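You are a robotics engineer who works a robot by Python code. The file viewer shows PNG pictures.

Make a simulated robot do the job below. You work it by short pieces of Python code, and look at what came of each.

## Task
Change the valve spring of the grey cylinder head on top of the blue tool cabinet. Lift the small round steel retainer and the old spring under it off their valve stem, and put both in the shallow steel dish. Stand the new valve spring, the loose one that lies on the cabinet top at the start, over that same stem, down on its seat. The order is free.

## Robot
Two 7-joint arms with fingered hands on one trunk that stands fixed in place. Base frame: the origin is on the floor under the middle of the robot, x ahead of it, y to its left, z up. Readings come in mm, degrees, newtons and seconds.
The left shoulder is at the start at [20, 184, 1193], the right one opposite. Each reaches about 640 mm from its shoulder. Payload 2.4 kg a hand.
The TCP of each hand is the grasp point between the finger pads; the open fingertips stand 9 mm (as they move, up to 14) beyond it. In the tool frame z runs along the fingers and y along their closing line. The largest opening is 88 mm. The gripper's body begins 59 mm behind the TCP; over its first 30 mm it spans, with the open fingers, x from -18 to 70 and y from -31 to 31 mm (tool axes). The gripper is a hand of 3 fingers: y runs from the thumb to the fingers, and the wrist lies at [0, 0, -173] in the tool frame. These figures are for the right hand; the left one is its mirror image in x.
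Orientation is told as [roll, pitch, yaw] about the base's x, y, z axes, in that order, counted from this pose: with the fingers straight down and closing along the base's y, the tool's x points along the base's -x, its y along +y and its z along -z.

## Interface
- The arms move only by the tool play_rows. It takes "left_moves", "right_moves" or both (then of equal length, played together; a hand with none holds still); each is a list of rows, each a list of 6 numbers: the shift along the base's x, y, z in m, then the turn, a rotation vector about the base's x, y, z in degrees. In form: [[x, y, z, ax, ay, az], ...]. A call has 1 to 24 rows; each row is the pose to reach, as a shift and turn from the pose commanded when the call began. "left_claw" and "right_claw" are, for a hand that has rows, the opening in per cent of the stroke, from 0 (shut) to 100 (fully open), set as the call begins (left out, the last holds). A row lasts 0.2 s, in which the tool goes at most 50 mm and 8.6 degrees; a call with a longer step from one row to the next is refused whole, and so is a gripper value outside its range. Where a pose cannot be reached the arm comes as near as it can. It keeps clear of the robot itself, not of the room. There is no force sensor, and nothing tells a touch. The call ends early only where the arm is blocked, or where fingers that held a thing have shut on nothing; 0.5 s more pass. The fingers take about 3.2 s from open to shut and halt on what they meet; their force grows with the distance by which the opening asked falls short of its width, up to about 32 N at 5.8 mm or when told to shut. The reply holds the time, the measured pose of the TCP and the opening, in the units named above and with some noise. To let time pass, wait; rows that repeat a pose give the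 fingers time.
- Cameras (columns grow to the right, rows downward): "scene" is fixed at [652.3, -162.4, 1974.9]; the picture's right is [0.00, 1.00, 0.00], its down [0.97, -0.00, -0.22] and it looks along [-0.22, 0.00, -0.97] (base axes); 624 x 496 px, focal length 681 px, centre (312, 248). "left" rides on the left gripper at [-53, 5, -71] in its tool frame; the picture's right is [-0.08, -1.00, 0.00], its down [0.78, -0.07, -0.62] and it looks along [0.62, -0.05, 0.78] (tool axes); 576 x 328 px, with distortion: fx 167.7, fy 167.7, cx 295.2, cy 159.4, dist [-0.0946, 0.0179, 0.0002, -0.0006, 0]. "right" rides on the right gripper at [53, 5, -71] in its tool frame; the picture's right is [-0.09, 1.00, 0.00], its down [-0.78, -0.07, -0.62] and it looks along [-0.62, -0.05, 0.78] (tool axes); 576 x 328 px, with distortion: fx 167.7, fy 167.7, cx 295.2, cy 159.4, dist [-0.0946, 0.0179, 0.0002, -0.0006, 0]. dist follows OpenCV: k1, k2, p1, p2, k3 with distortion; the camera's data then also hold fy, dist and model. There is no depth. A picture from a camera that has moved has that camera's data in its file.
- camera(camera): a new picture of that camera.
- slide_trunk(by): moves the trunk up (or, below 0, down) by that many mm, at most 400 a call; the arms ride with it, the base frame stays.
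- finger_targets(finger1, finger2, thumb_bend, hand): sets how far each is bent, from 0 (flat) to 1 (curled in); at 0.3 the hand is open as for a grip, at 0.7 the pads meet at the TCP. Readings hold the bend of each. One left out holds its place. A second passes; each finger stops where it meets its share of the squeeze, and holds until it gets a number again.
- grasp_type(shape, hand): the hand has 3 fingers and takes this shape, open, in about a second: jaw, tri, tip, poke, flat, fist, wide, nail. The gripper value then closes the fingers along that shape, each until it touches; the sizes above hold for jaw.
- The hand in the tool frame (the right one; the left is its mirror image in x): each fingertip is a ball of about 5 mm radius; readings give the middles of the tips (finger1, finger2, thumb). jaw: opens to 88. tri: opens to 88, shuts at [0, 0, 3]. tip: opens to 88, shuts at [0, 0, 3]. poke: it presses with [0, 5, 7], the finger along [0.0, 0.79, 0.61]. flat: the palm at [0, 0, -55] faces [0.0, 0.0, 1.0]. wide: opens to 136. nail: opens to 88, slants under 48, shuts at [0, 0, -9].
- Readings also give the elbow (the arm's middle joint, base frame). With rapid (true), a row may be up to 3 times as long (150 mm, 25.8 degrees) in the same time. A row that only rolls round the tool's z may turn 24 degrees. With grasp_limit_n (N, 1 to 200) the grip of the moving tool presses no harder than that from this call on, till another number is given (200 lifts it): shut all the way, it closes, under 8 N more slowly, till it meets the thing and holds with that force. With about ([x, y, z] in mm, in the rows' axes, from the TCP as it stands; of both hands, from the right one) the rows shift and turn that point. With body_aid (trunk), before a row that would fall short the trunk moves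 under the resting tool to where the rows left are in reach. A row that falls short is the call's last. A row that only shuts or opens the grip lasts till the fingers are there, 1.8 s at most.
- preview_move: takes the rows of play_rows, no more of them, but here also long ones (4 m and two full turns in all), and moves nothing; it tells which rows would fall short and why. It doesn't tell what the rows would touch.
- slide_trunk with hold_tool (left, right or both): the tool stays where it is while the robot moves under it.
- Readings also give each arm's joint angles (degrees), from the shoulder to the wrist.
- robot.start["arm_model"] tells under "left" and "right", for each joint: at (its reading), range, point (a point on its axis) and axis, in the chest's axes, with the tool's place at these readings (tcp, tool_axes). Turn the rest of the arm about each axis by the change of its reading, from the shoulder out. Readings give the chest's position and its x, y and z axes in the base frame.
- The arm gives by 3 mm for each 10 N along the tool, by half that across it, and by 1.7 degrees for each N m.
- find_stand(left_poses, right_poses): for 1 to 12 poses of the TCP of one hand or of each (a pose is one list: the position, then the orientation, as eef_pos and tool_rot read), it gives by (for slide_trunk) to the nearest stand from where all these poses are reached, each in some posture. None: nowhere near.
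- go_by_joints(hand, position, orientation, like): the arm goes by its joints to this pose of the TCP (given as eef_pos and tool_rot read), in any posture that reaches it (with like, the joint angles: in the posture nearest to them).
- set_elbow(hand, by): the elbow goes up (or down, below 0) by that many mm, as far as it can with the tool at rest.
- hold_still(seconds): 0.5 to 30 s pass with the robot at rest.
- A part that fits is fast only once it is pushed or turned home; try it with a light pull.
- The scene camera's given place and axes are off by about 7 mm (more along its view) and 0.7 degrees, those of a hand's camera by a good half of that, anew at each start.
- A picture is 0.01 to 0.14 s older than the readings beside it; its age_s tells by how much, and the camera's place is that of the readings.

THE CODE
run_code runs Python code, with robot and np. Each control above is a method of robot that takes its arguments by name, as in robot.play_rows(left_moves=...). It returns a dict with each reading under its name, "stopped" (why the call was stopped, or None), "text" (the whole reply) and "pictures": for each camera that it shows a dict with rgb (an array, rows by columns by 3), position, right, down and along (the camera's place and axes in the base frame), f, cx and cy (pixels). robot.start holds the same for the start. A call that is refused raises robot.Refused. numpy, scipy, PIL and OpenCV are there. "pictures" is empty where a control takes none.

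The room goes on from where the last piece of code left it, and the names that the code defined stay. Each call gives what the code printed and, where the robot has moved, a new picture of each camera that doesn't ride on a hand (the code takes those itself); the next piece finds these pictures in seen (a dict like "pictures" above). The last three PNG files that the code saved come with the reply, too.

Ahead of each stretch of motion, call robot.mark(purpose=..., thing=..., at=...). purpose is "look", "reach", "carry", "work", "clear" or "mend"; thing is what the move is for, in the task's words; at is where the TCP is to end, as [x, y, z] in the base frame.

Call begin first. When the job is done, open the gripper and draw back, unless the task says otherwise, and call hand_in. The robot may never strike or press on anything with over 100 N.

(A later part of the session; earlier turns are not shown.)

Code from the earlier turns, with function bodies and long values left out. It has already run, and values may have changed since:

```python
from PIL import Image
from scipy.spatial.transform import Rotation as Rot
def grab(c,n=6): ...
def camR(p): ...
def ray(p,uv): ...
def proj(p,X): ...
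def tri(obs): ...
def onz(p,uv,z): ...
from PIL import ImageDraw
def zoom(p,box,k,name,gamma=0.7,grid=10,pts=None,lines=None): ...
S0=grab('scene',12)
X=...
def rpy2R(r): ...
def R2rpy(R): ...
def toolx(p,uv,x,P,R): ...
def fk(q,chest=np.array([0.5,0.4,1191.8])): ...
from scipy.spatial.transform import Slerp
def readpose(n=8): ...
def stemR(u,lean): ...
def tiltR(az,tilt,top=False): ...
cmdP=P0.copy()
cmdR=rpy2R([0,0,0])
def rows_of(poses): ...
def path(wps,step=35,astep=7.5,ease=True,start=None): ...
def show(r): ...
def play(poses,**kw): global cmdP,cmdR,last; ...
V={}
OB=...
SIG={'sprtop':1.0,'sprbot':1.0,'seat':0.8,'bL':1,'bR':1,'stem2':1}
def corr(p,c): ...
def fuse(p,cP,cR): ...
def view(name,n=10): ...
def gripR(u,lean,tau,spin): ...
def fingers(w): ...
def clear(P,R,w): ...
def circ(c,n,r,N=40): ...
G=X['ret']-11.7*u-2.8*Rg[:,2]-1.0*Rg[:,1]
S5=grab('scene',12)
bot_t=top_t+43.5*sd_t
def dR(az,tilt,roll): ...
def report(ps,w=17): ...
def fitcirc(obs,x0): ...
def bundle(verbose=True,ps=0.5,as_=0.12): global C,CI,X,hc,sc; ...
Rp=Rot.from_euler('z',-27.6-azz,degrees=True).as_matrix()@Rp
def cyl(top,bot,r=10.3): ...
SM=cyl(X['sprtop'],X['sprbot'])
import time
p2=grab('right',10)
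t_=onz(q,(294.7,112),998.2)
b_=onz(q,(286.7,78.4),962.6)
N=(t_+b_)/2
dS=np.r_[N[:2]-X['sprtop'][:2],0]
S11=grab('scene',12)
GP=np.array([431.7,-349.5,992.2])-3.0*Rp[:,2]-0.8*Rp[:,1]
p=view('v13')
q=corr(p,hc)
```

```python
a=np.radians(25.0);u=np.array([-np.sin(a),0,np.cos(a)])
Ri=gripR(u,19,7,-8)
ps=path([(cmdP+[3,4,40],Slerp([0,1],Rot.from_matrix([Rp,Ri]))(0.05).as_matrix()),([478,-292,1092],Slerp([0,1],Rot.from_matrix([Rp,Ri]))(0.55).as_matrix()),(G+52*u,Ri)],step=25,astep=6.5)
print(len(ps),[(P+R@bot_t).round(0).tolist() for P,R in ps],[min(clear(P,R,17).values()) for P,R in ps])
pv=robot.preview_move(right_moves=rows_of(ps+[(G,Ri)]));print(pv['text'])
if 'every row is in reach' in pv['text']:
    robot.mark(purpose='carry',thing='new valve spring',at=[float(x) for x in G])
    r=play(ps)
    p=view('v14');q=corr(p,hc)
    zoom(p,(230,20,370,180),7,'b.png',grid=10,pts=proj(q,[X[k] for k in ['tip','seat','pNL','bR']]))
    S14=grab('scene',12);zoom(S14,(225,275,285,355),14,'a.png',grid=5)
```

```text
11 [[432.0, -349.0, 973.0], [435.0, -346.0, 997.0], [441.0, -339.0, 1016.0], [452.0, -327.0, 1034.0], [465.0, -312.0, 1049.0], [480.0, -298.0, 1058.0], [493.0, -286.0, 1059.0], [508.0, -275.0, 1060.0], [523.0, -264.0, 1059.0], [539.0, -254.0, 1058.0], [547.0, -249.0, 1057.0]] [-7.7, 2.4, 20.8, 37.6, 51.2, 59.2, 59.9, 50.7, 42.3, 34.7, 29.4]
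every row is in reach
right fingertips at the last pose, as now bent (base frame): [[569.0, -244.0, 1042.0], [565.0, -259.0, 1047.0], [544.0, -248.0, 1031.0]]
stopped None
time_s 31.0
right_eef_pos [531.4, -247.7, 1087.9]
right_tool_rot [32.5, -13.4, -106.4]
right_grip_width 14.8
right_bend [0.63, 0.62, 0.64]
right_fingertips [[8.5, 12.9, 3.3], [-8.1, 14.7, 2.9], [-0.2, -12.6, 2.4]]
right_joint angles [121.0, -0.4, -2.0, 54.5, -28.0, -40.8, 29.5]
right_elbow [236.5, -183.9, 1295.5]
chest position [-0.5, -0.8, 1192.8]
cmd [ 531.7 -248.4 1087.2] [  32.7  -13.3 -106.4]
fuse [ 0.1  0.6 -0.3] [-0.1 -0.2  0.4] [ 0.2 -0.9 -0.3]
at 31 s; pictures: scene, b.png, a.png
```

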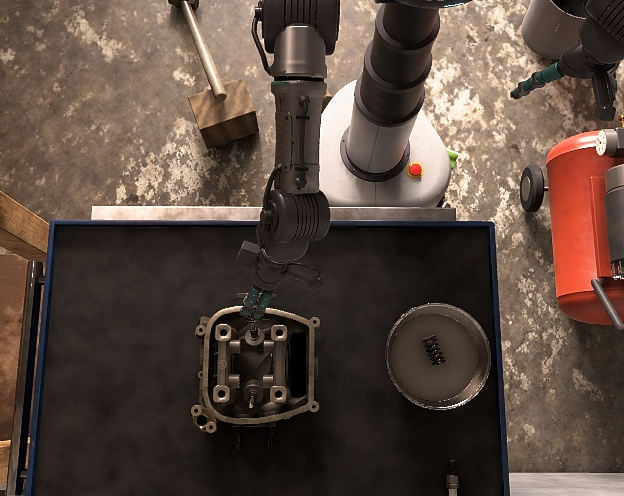

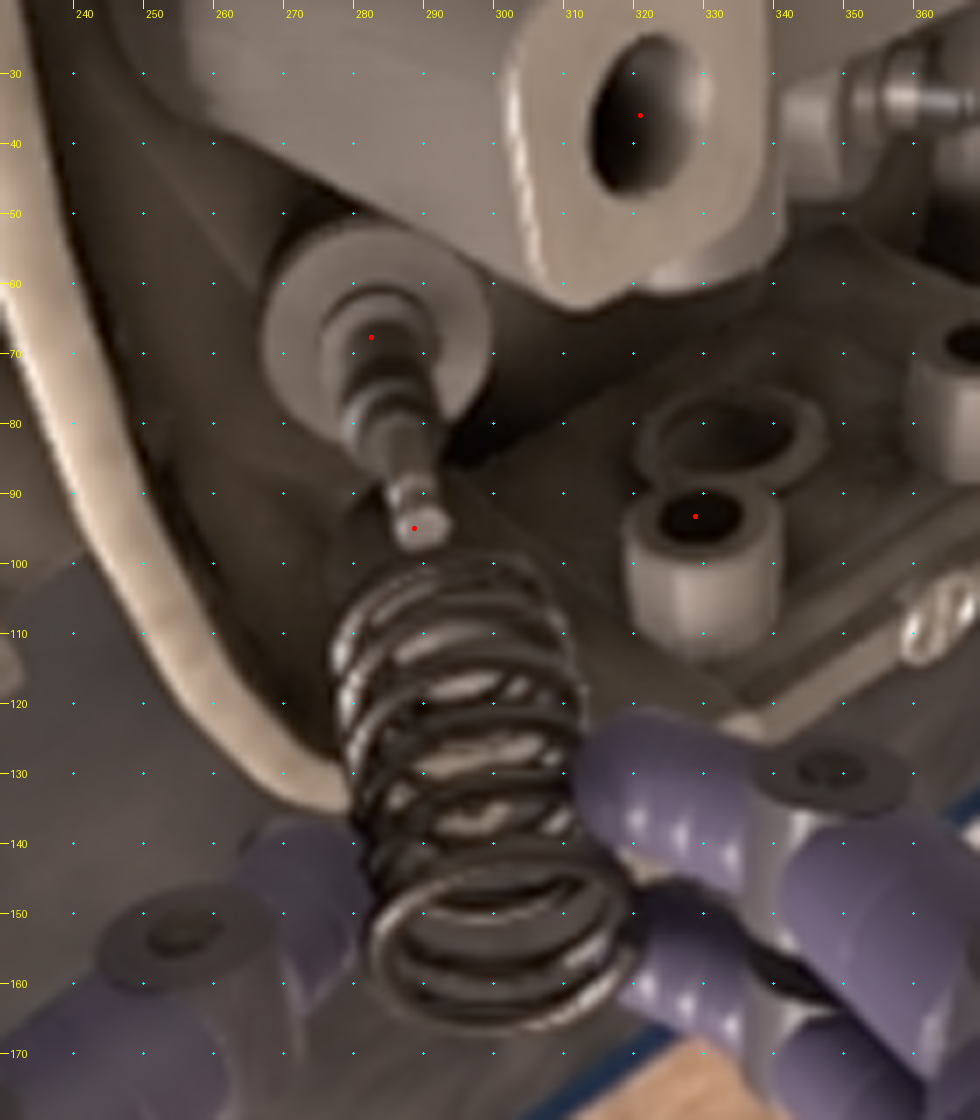

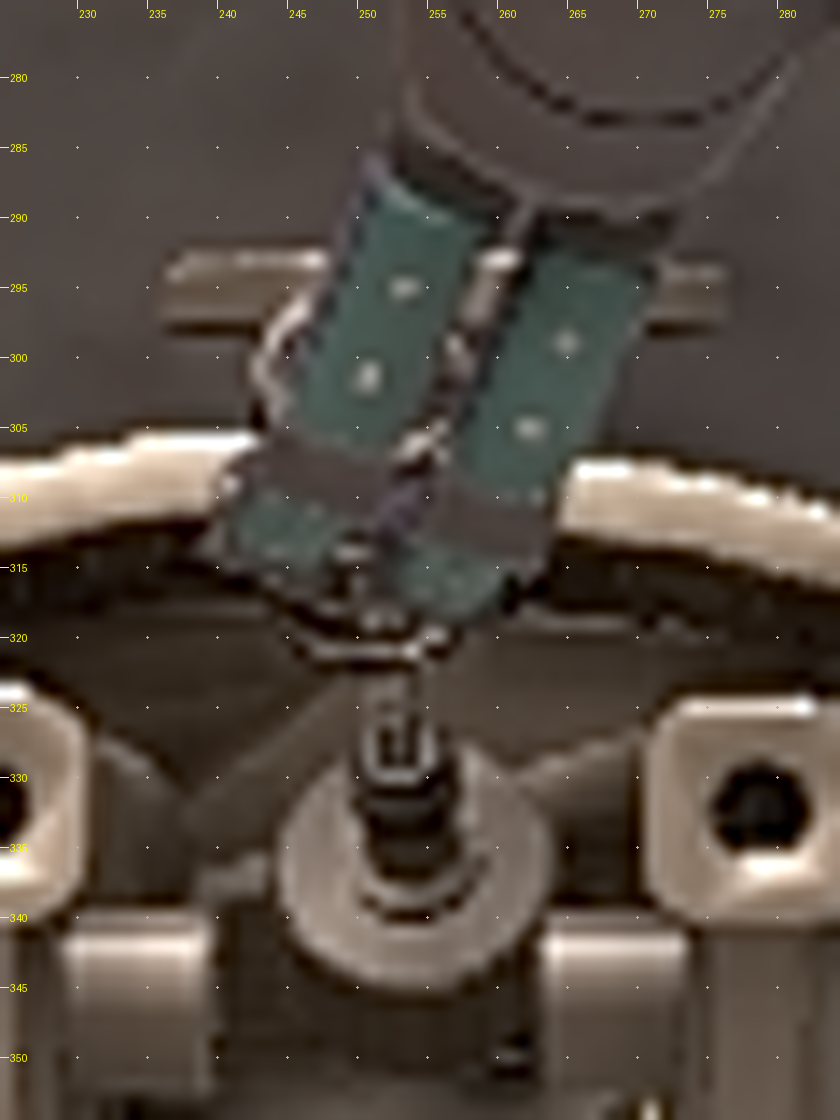

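```python
OB['v14']={'tip':(290,94.9),'seat':(283.4,68.1),'pNL':(322,36.1),'bR':(329.7,93.5)}
bundle(False)
d=X['tip']-X['seat'];print(X['tip'],X['seat'],np.linalg.norm(d),np.degrees(np.arctan2(-d[0],d[2])))
q13=corr(V['v13'],hc)
b_=onz(q13,(292.9,109),962.6);t_=onz(q13,(301.9,153.7),998.2);print(b_,t_)
bc=camR(q13).T@(b_-q13['position']);tc=camR(q13).T@(t_-q13['position'])
def inhand(c): return c['position']+camR(c)@bc,c['position']+camR(c)@tc
B,T=inhand(C['v14'])
fdir=np.array([u[2],0,-u[0]]);AX=np.stack([fdir,[0,1,0],u])
print('bottom rel seat',AX@(B-X['seat']),'top',AX@(T-X['seat']),'tip',AX@(X['tip']-X['seat']))
HM=cyl(T,B)+[circ(T,T-B,7.7)]
ST=[circ(X['seat'],u,13.9),circ(X['seat'],u,7),circ(X['seat']+2*u,u,7),circ(X['tip'],u,2.6)]
zoom(V['v14'],(255,45,335,175),9,'a.png',grid=10,lines=[proj(C['v14'],m) for m in HM+ST])
zoom(V['v13'],(255,45,335,175),9,'b.png',grid=10,lines=[proj(C['v14'],m) for m in HM])
zoom(S14,(232,285,272,350),17,'c.png',grid=5,lines=[proj(C['S'],m) for m in HM[:2]+ST])
```

```text
[ 553.42858341 -249.51062366 1044.39441944] [ 568.8772553  -249.46005992 1010.11580723] 37.599032894561034 24.260119042521076
[ 432.50965512 -348.40054879  962.6       ] [ 431.80478359 -348.28338061  998.2       ]
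bottom rel seat [ 0.57951077  0.24904713 52.88016004] top [ 0.39891586  0.8766056  88.48134159] tip [ 0.48551587 -0.05056374 37.59586403]
at 31 s; pictures: a.png, b.png, c.png
```

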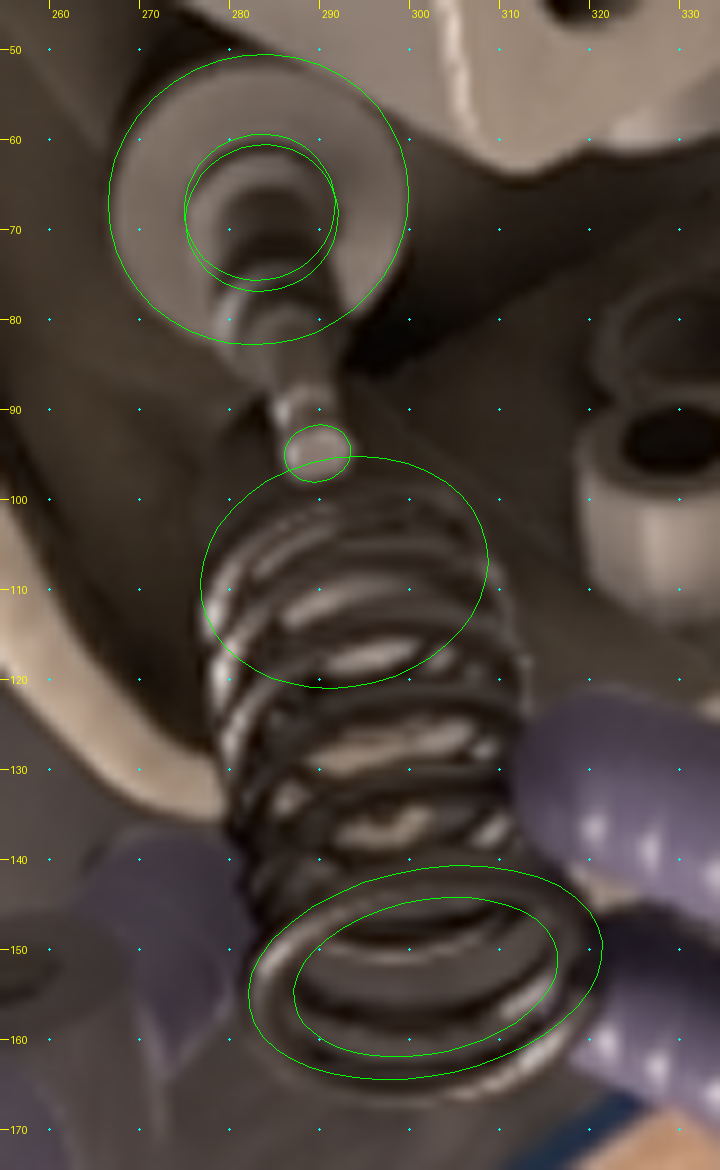

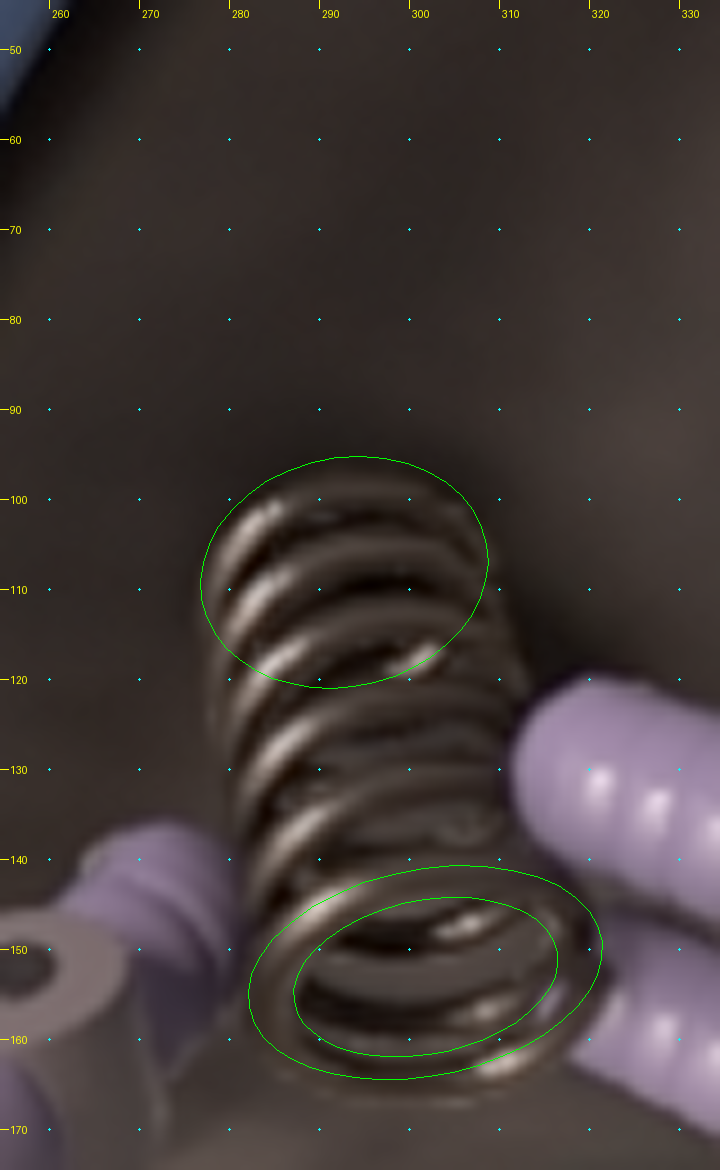

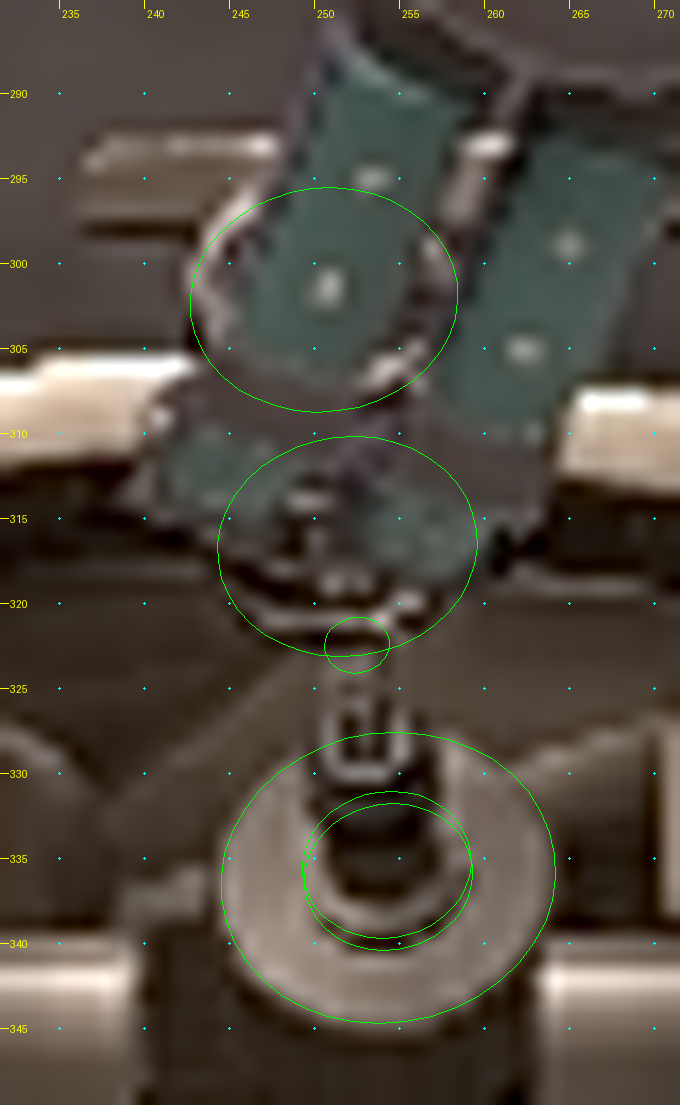

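```python
P14=cmdP.copy()
robot.mark(purpose='carry',thing='new valve spring',at=[float(x) for x in P14-52*u])
r=play(path([(P14-45*u+[0,0.6,0]-0.4*fdir,Ri)],step=7))
p=view('v15');q=corr(p,hc)
B,T=inhand(q);print('bottom rel seat',AX@(B-X['seat']),'top',AX@(T-X['seat']))
zoom(p,(240,55,400,185),7,'a.png',grid=10,lines=[proj(q,m) for m in cyl(T,B)+ST],pts=proj(q,[X[k] for k in ['tip','seat','pNL','bR']]))
zoom(p,(240,55,400,185),7,'b.png',grid=10,gamma=0.55)
```

```text
stopped None
time_s 33.1
right_eef_pos [550.5, -248.1, 1045.7]
right_tool_rot [32.5, -13.5, -106.3]
right_grip_width 14.8
right_bend [0.63, 0.62, 0.64]
right_fingertips [[8.5, 12.9, 3.3], [-8.1, 14.7, 2.9], [-0.2, -12.6, 2.4]]
right_joint angles [108.5, 0.1, -1.7, 39.7, -27.4, -42.9, 28.2]
right_elbow [255.5, -183.5, 1243.7]
chest position [-0.4, -0.8, 1192.8]
cmd [ 550.4 -247.8 1046.3] [  32.7  -13.3 -106.4]
fuse [-0.4  0.4 -0. ] [ 0.3 -0.3 -0.2] [ 0.2 -0.1  0.4]
bottom rel seat [ 0.3463324 -0.1682393  7.3031542] top [ 0.12218415  0.48612557 42.90360555]
at 33 s; pictures: scene, a.png, b.png
```

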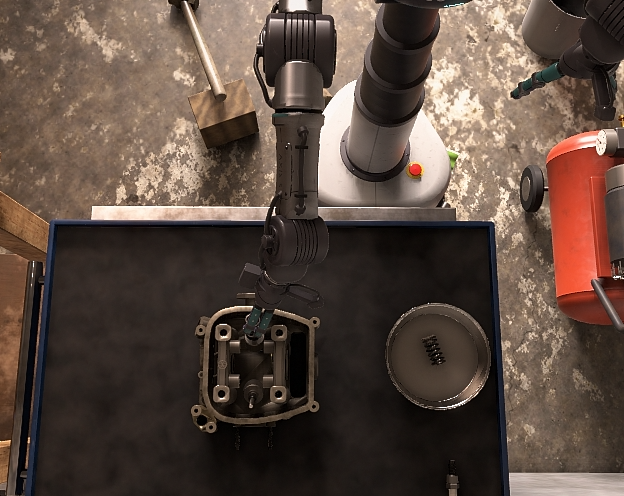

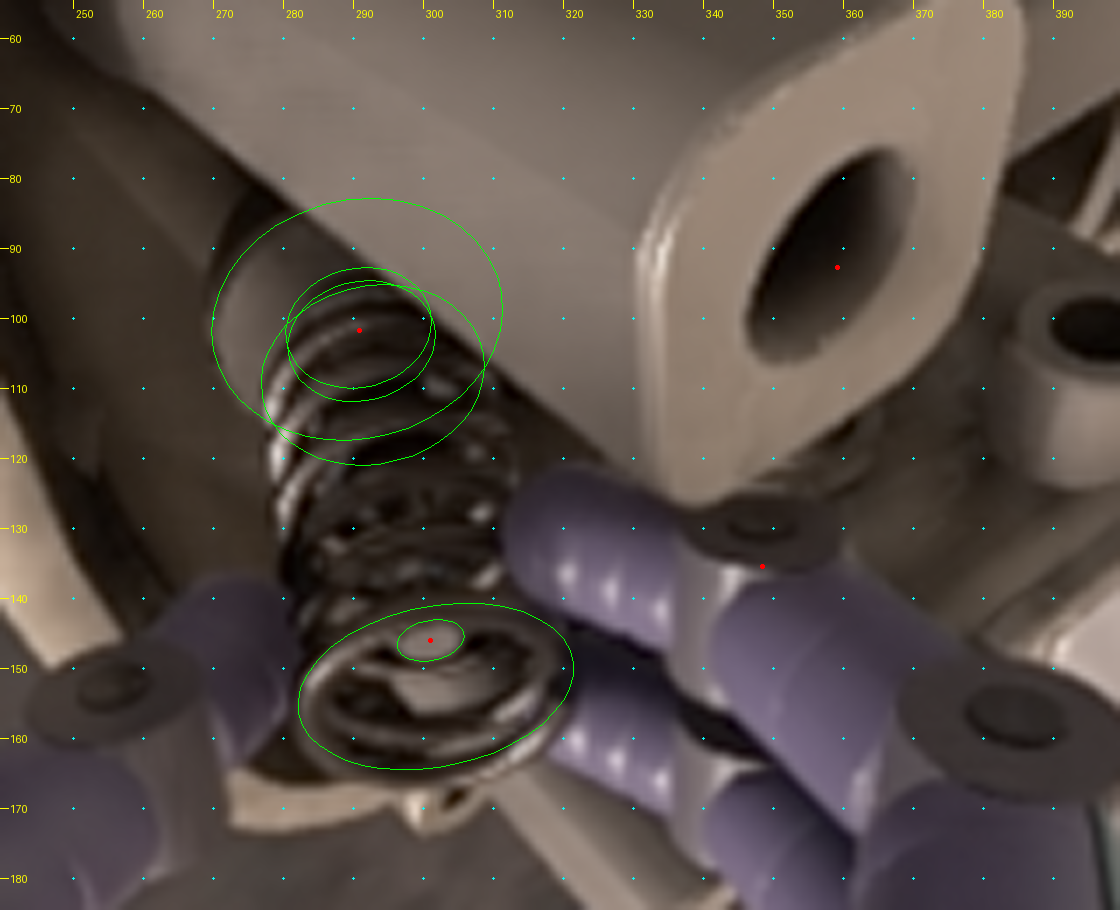

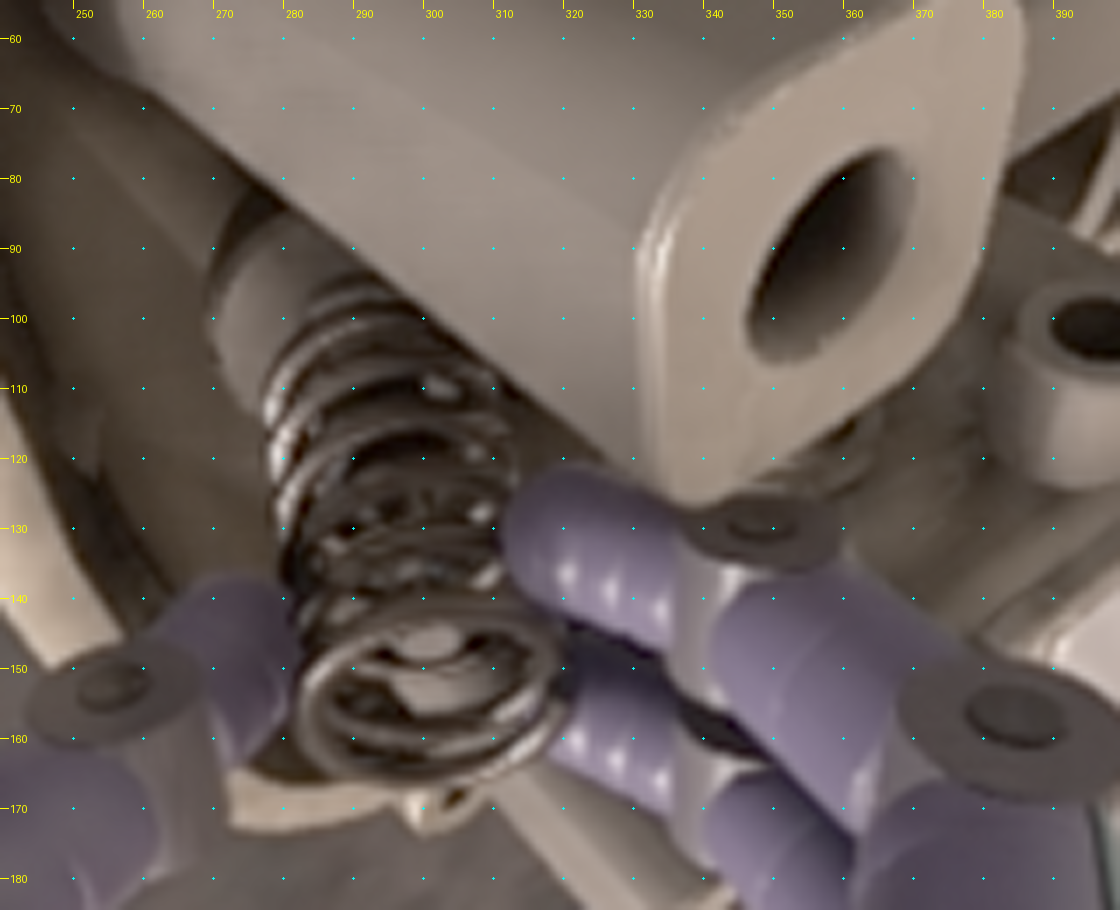

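```python
r=play(path([(cmdP-7.6*u+[0,0.7,0]-0.4*fdir,Ri)],step=3))
p=view('v16');q=corr(p,hc)
B,T=inhand(q);print('bottom rel seat',AX@(B-X['seat']),'top',AX@(T-X['seat']))
zoom(p,(240,55,400,185),7,'a.png',grid=10,lines=[proj(q,m) for m in cyl(T,B)+ST],pts=proj(q,[X[k] for k in ['tip','seat','pNL','bR']]))
zoom(p,(240,55,400,185),7,'b.png',grid=10,gamma=0.55)
```

```text
stopped None
time_s 34.3
right_eef_pos [552.9, -247.0, 1042.1]
right_tool_rot [32.7, -13.4, -106.5]
right_grip_width 16.2
right_bend [0.63, 0.62, 0.64]
right_fingertips [[8.5, 12.9, 3.3], [-8.1, 14.7, 2.9], [-0.1, -11.7, 1.5]]
right_joint angles [106.4, 0.1, -1.5, 36.6, -27.2, -43.8, 27.8]
right_elbow [256.3, -184.4, 1234.9]
chest position [-0.7, -0.2, 1191.9]
cmd [ 553.2 -247.1 1039.2] [  32.7  -13.3 -106.4]
fuse [-1.4 -0.7 -0.1] [0.8 0.5 1.1] [ 1.2  0.4 -1.8]
bottom rel seat [0.0825165  0.08098259 2.13649002] top [-0.21887333  0.77058524 37.73570609]
at 34 s; pictures: scene, a.png, b.png
```

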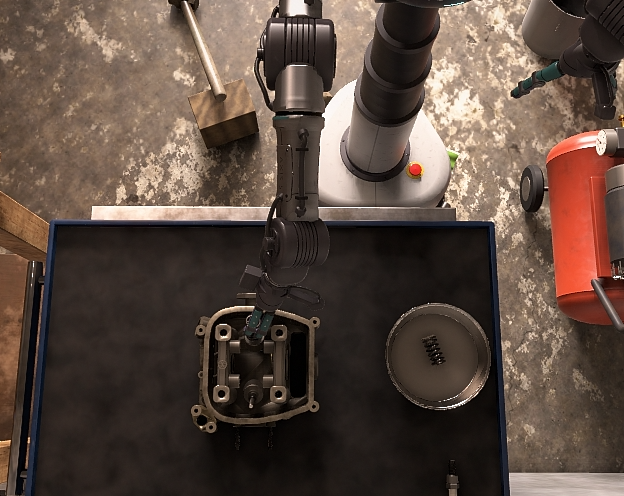

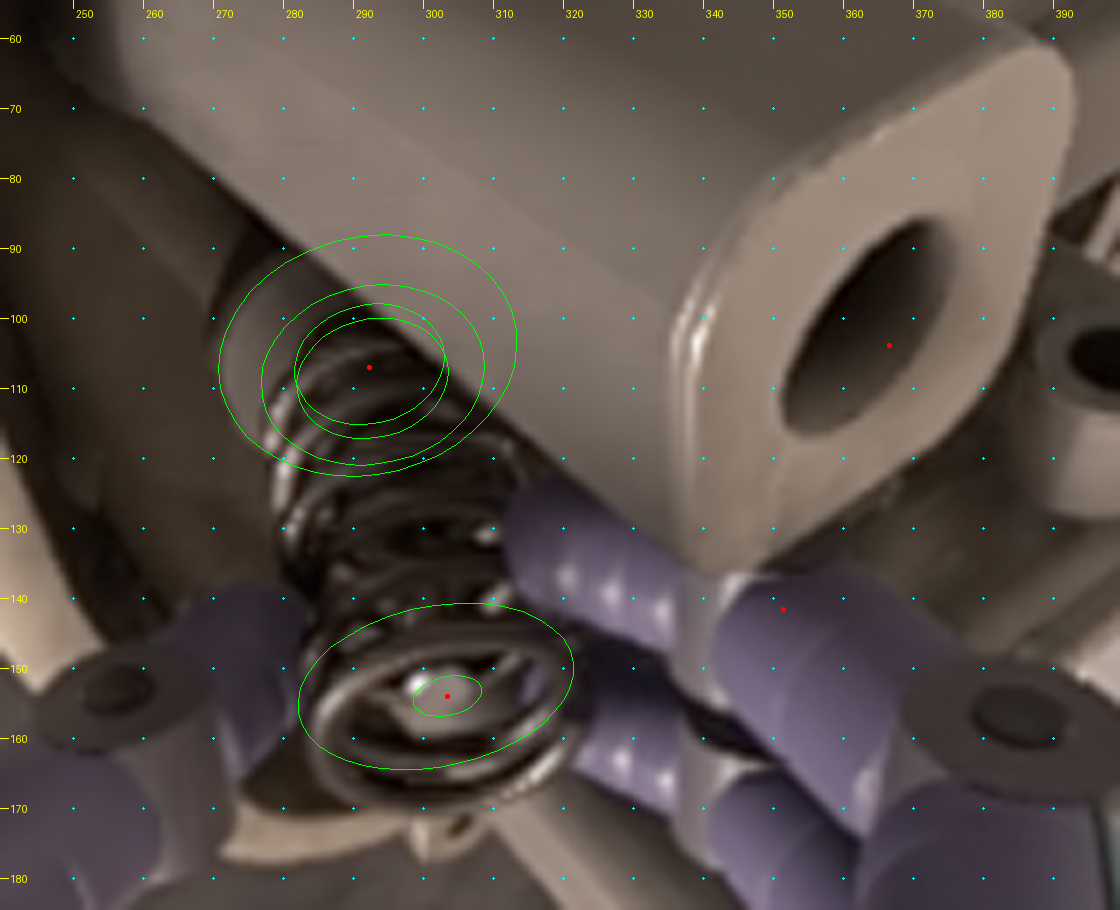

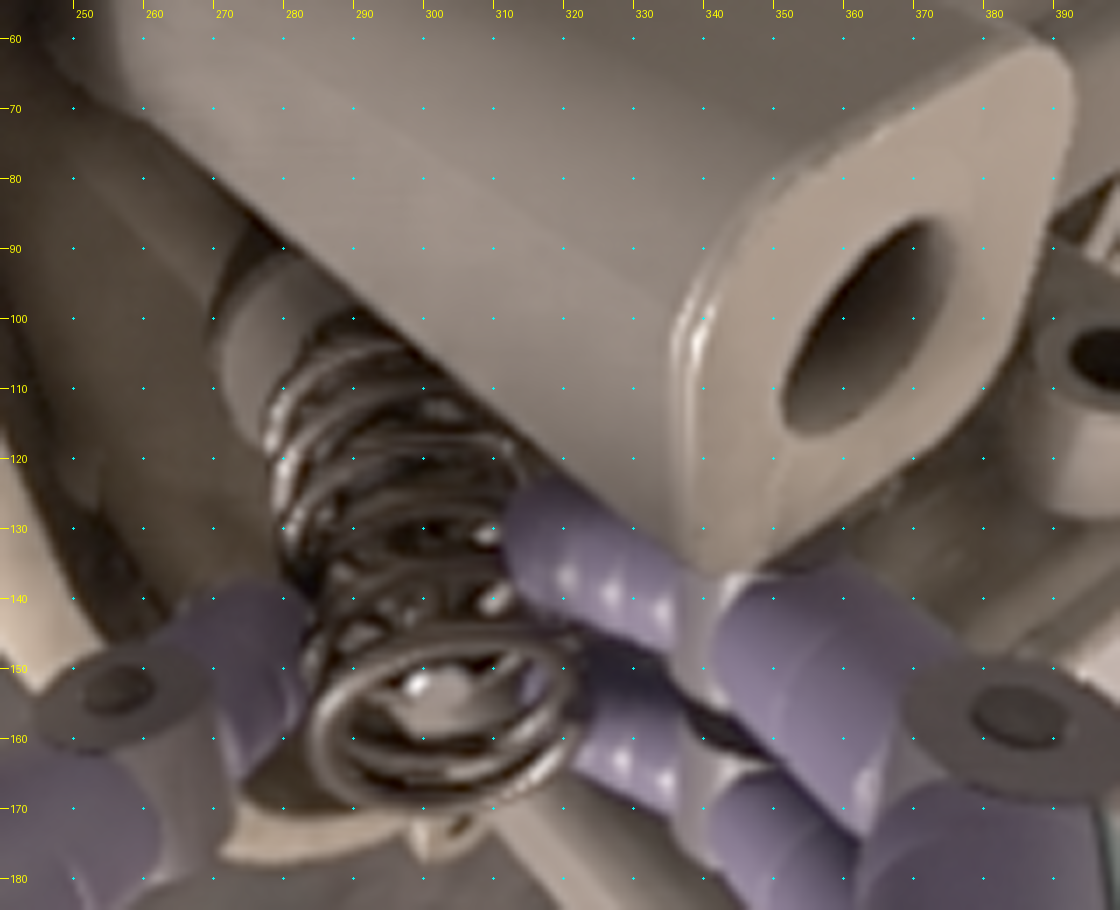

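```python
def multi(items,name,k=8,gamma=0.5):
    ims=[]
    for p,box,kw in items:
        zoom(p,box,k,'t.png',gamma=gamma,**kw);ims.append(Image.open('t.png').copy())
    W=Image.new('RGB',(sum(i.width for i in ims),max(i.height for i in ims)));x=0
    for i in ims: W.paste(i,(x,0));x+=i.width
    W.save(name)
    import os;os.remove('t.png')
multi([(V[v],(262,80,330,182),{}) for v in ['v3','v4','v16']],'a.png',k=8)
multi([(V[v],(345,70,420,135),{}) for v in ['v3','v15','v16']],'b.png',k=7,gamma=0.7)
S16=grab('scene',12)
multi([(s,(232,300,275,352),dict(grid=5)) for s in [S0,S5,S16]],'c.png',k=13,gamma=0.6)
# cabinet top height from the mat's texture
from scipy.ndimage import map_coordinates,gaussian_filter
def ortho(c,z,xs,ys):
    g=np.stack(np.meshgrid(xs,ys,indexing='ij'),-1).reshape(-1,2);uv=proj(c,np.c_[g,np.full(len(g),z)])
    im=map_coordinates(c['rgb'].mean(2),[uv[:,1],uv[:,0]],order=1).reshape(len(xs),len(ys));im=np.log(im+1)
    return gaussian_filter(im,1)-gaussian_filter(im,6),uv.min(0),uv.max(0)
for va,vb,xs,ys in [('v10','v1',np.arange(440,470),np.arange(-440,-385)),('v10','v9',np.arange(435,460),np.arange(-450,-400)),('v10','v2',np.arange(440,462),np.arange(-440,-400))]:
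    ca,cb=corr(V[va],hc),corr(V[vb],hc)
    print(va,vb,[(z,round(np.corrcoef(ortho(ca,z,xs,ys)[0].ravel(),ortho(cb,z,xs,ys)[0].ravel())[0,1],2)) for z in range(954,970)])
```

```text
v10 v1 [(954, np.float64(0.79)), (955, np.float64(0.77)), (956, np.float64(0.74)), (957, np.float64(0.7)), (958, np.float64(0.67)), (959, np.float64(0.64)), (960, np.float64(0.63)), (961, np.float64(0.62)), (962, np.float64(0.62)), (963, np.float64(0.63)), (964, np.float64(0.64)), (965, np.float64(0.65)), (966, np.float64(0.65)), (967, np.float64(0.64)), (968, np.float64(0.63)), (969, np.float64(0.62))]
v10 v9 [(954, np.float64(0.92)), (955, np.float64(0.93)), (956, np.float64(0.95)), (957, np.float64(0.96)), (958, np.float64(0.97)), (959, np.float64(0.98)), (960, np.float64(0.98)), (961, np.float64(0.98)), (962, np.float64(0.98)), (963, np.float64(0.97)), (964, np.float64(0.95)), (965, np.float64(0.93)), (966, np.float64(0.9)), (967, np.float64(0.86)), (968, np.float64(0.81)), (969, np.float64(0.77))]
v10 v2 [(954, np.float64(0.1)), (955, np.float64(0.11)), (956, np.float64(0.15)), (957, np.float64(0.19)), (958, np.float64(0.22)), (959, np.float64(0.25)), (960, np.float64(0.26)), (961, np.float64(0.26)), (962, np.float64(0.26)), (963, np.float64(0.26)), (964, np.float64(0.26)), (965, np.float64(0.27)), (966, np.float64(0.29)), (967, np.float64(0.31)), (968, np.float64(0.32)), (969, np.float64(0.32))]
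at 34 s; pictures: a.png, b.png, c.png
```

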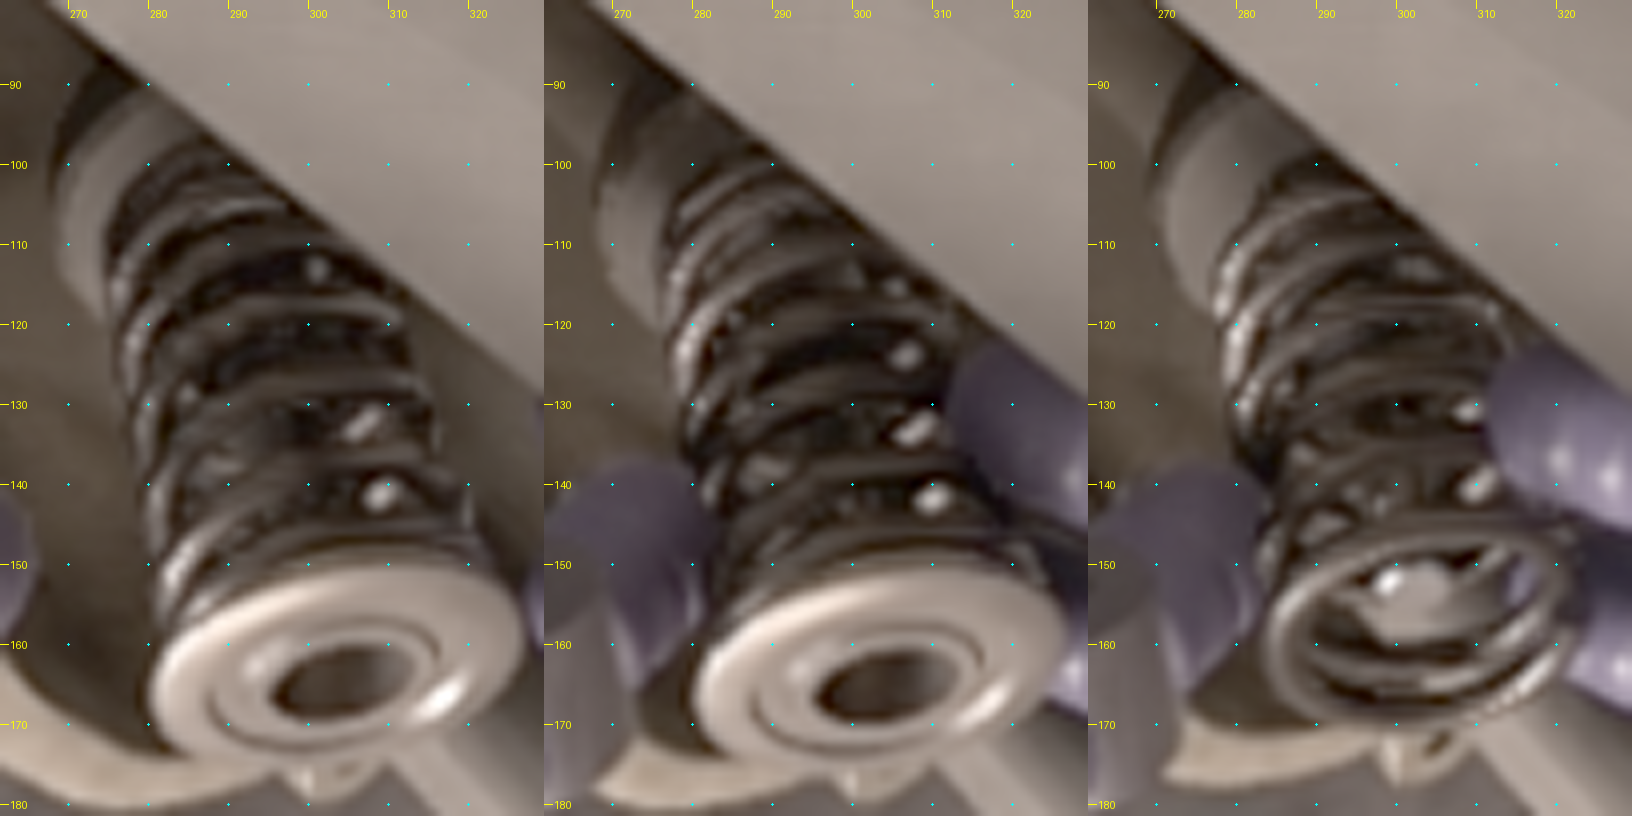

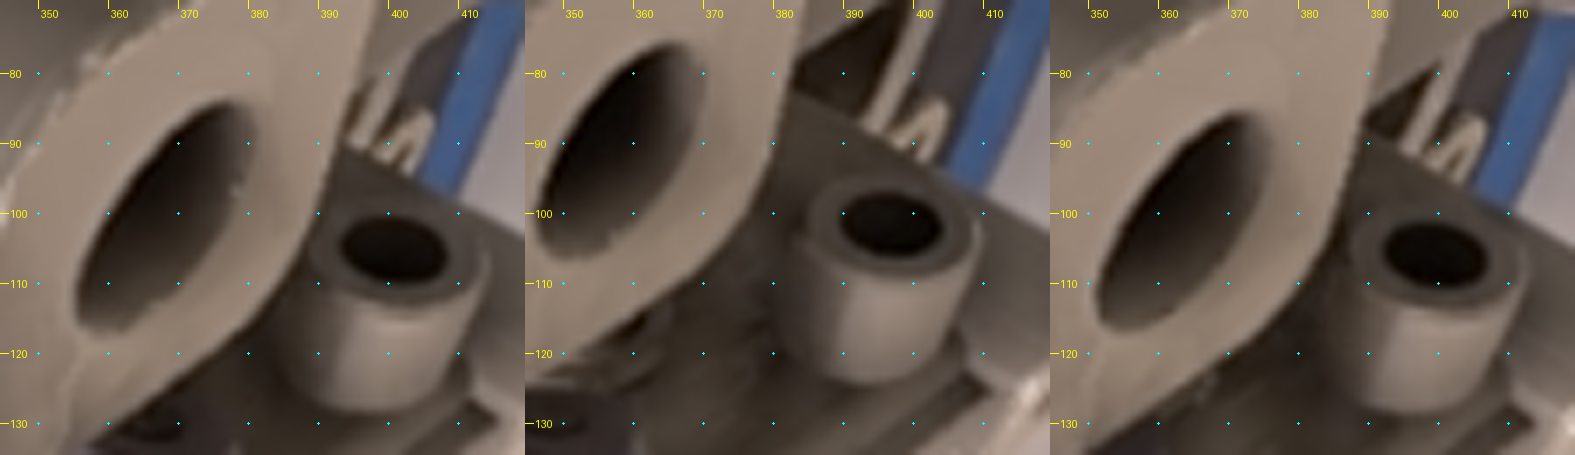

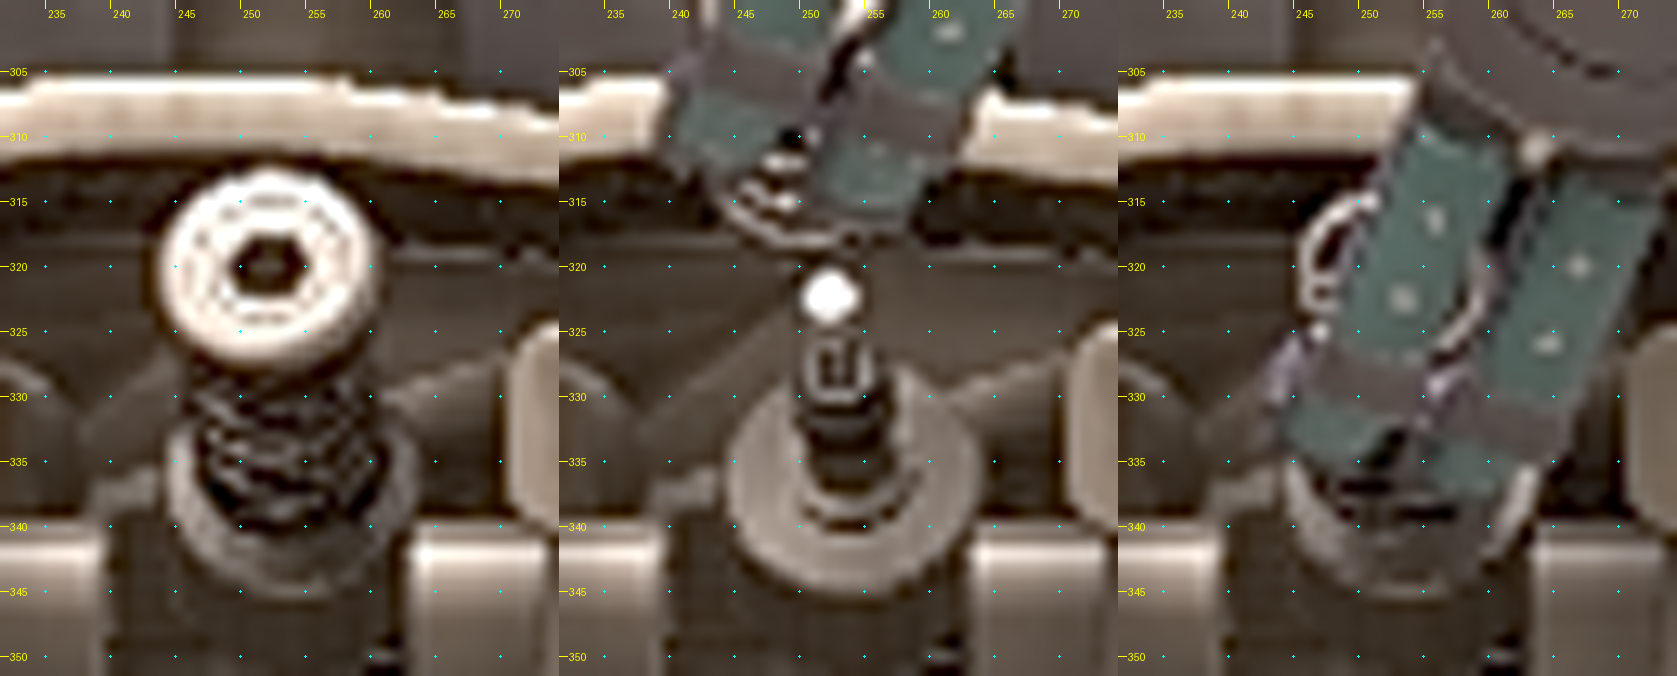

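```python
OB['v3']['bFR']=(400.8,105.2);OB['v2']['bFR']=(374,74.8);OB['v5']['bFR']=(366,64.4)
OB['v15']={'bFR':(397,101.6),'pNL':(358.8,91.6),'eNR':(304.8,168.2),'tip':(300.6,145.8)}
OB['v16']={'bFR':(399.7,105.9),'pNL':(364,101.7),'eNR':(305.4,172.4),'tip':(302.3,152.7),'ntop':(303.6,157.6)}
OB['S']['ntop']=(252.5,321.3);SIG['pNL']=0.6
bundle(False)
for k in ['tip','ret','ntop']: print(k,(AX@(X[k]-X['seat'])).round(1))
print(X['seat'])
def unwrap(c,o,n,r=9.6):
    n=np.array(n,float)/np.linalg.norm(n);e1=c['position']-o;e1-=n*(e1@n);e1/=np.linalg.norm(e1);e2=np.cross(n,e1)
    hs=np.arange(48,-5,-1/16);th=np.radians(np.linspace(-85,85,280))
    H,TH=np.meshgrid(hs,th,indexing='ij');Q=o+H.reshape(-1,1)*n+r*(np.cos(TH).reshape(-1,1)*e1+np.sin(TH).reshape(-1,1)*e2)
    uv=proj(c,Q);im=map_coordinates(c['rgb'].mean(2),[uv[:,1],uv[:,0]],order=3).reshape(H.shape)
    im=np.clip(im/np.percentile(im,97),0,1)**0.6*255;I=Image.fromarray(im.astype(np.uint8)).convert('RGB');d=ImageDraw.Draw(I)
    for h in range(0,48,5): y=(48-h)*16;d.line([130,y,150,y],fill=(255,255,0));d.text((2,y-5),str(h),fill=(255,255,0))
    return I
ims=[unwrap(C['v2'],X['seat'],u),unwrap(C['v3'],X['seat'],u),unwrap(C['v16'],X['seat']+0.8*fdir,u),unwrap(corr(V['v12'],hc),np.array([431.3,-348.6,960.5]),[0,0,1]),unwrap(corr(V['v11'],hc),np.array([431.4,-348.8,960.5]),[0,0,1])]
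W=Image.new('RGB',(290*len(ims),ims[0].height))
for i,I in enumerate(ims): W.paste(I,(290*i,0))
W.save('a.png')
multi([(V[v],(268,88,328,180),{}) for v in ['v6','v14','v15']],'b.png',k=9)
```

```text
tip [ 0.5 -0.1 37.6]
ret [-0.  -0.1 43.4]
ntop [ 0.7  0.2 40.9]
[ 568.91098681 -249.53397941 1009.72624281]
at 34 s; pictures: a.png, b.png
```

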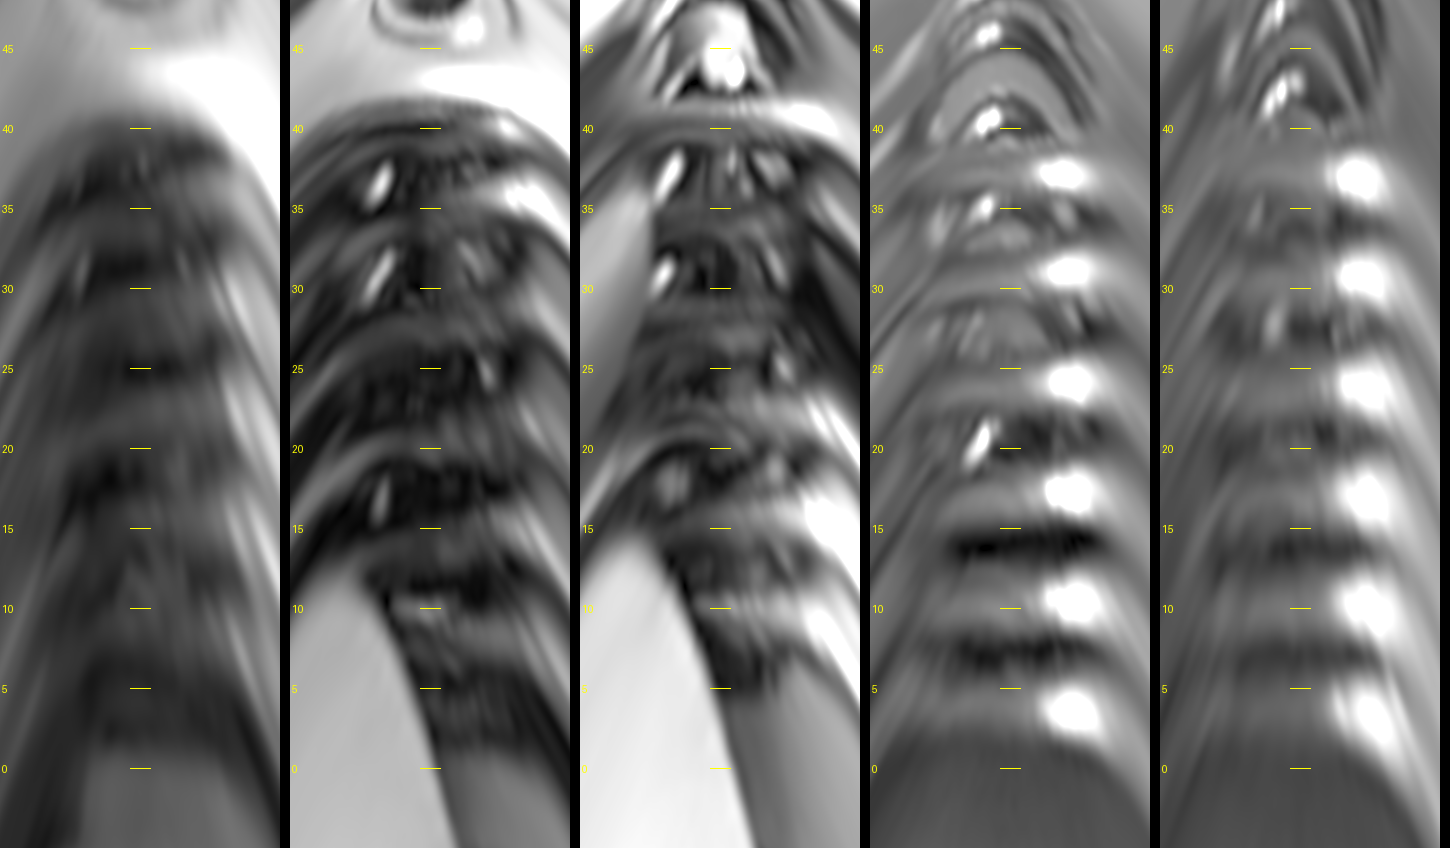

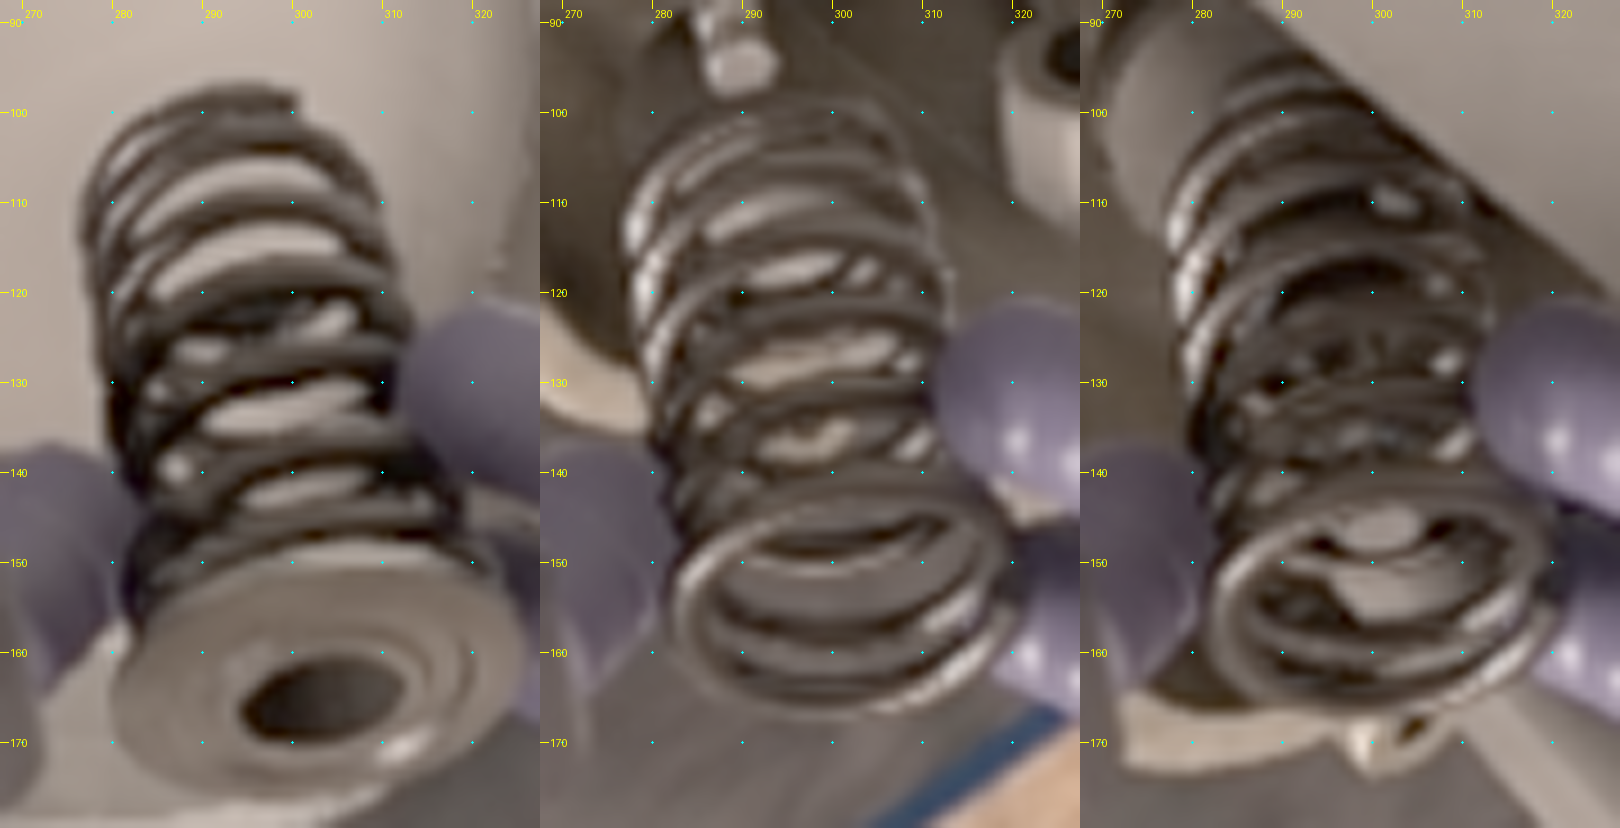

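```python
def helix(B,n,e1,ph,r=8.95):
    n=np.array(n,float)/np.linalg.norm(n);e1=np.array(e1,float);e1=e1-n*(e1@n);e1/=np.linalg.norm(e1);e2=np.cross(n,e1)
    t=np.linspace(0,6,361);h=np.interp(t,[0,0.35,5.65,6],[1.35,2.35,38.35,39.35]);th=2*np.pi*(t-ph)
    return B+h[:,None]*n+r*(np.cos(th)[:,None]*e1+np.sin(th)[:,None]*e2),np.cos(th),t
def hl(c,B,n,e1,ph,thr=-0.25):
    Q,cs,t=helix(B,n,e1,ph);uv=proj(c,Q);m=(cs>thr)|(t>5);L=[];cur=[]
    for a,b in zip(uv,m):
        if b: cur.append(a)
        elif cur: L.append(cur);cur=[]
    if cur: L.append(cur)
    return [l for l in L if len(l)>1]
def onstem(bf,by,h,tf,ty):
    B=X['seat']+np.array([bf,by,h])@AX;T=X['seat']+np.array([tf,ty,h+38])@AX;return B,T-B
q12=corr(V['v12'],hc);e1=Ri[:,0]
ST=[circ(X['seat'],u,13.9),circ(X['seat']+3*u,u,6.8),circ(X['tip'],u,2.6)]
B16,n16=onstem(0.3,-1.7,3.4,0.7,0.2);B15,n15=onstem(0.4,-1.2,5.3,0.2,0.4)
box=(265,82,328,175)
multi([(V['v12'],box,dict(lines=hl(q12,np.array([431.3,-348.6,960.5]),[0,0,1],Rp[:,0],0.47))),
(V['v15'],box,dict(lines=hl(C['v15'],B15,n15,e1,0.47)+[proj(C['v15'],ST[0])])),
(V['v16'],box,dict(lines=hl(C['v16'],B16,n16,e1,0.47)+[proj(C['v16'],ST[0])]))],'a.png',k=10)
multi([(V[v],box,{}) for v in ['v12','v15','v16']],'b.png',k=10)
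multi([(V['v14'],(262,45,305,102),dict(lines=[proj(C['v14'],m) for m in ST+[circ(X['seat'],u,6.8)]])),(V['v14'],(262,45,305,102),{})],'c.png',k=16)
```

```text
at 34 s; pictures: a.png, b.png, c.png
```

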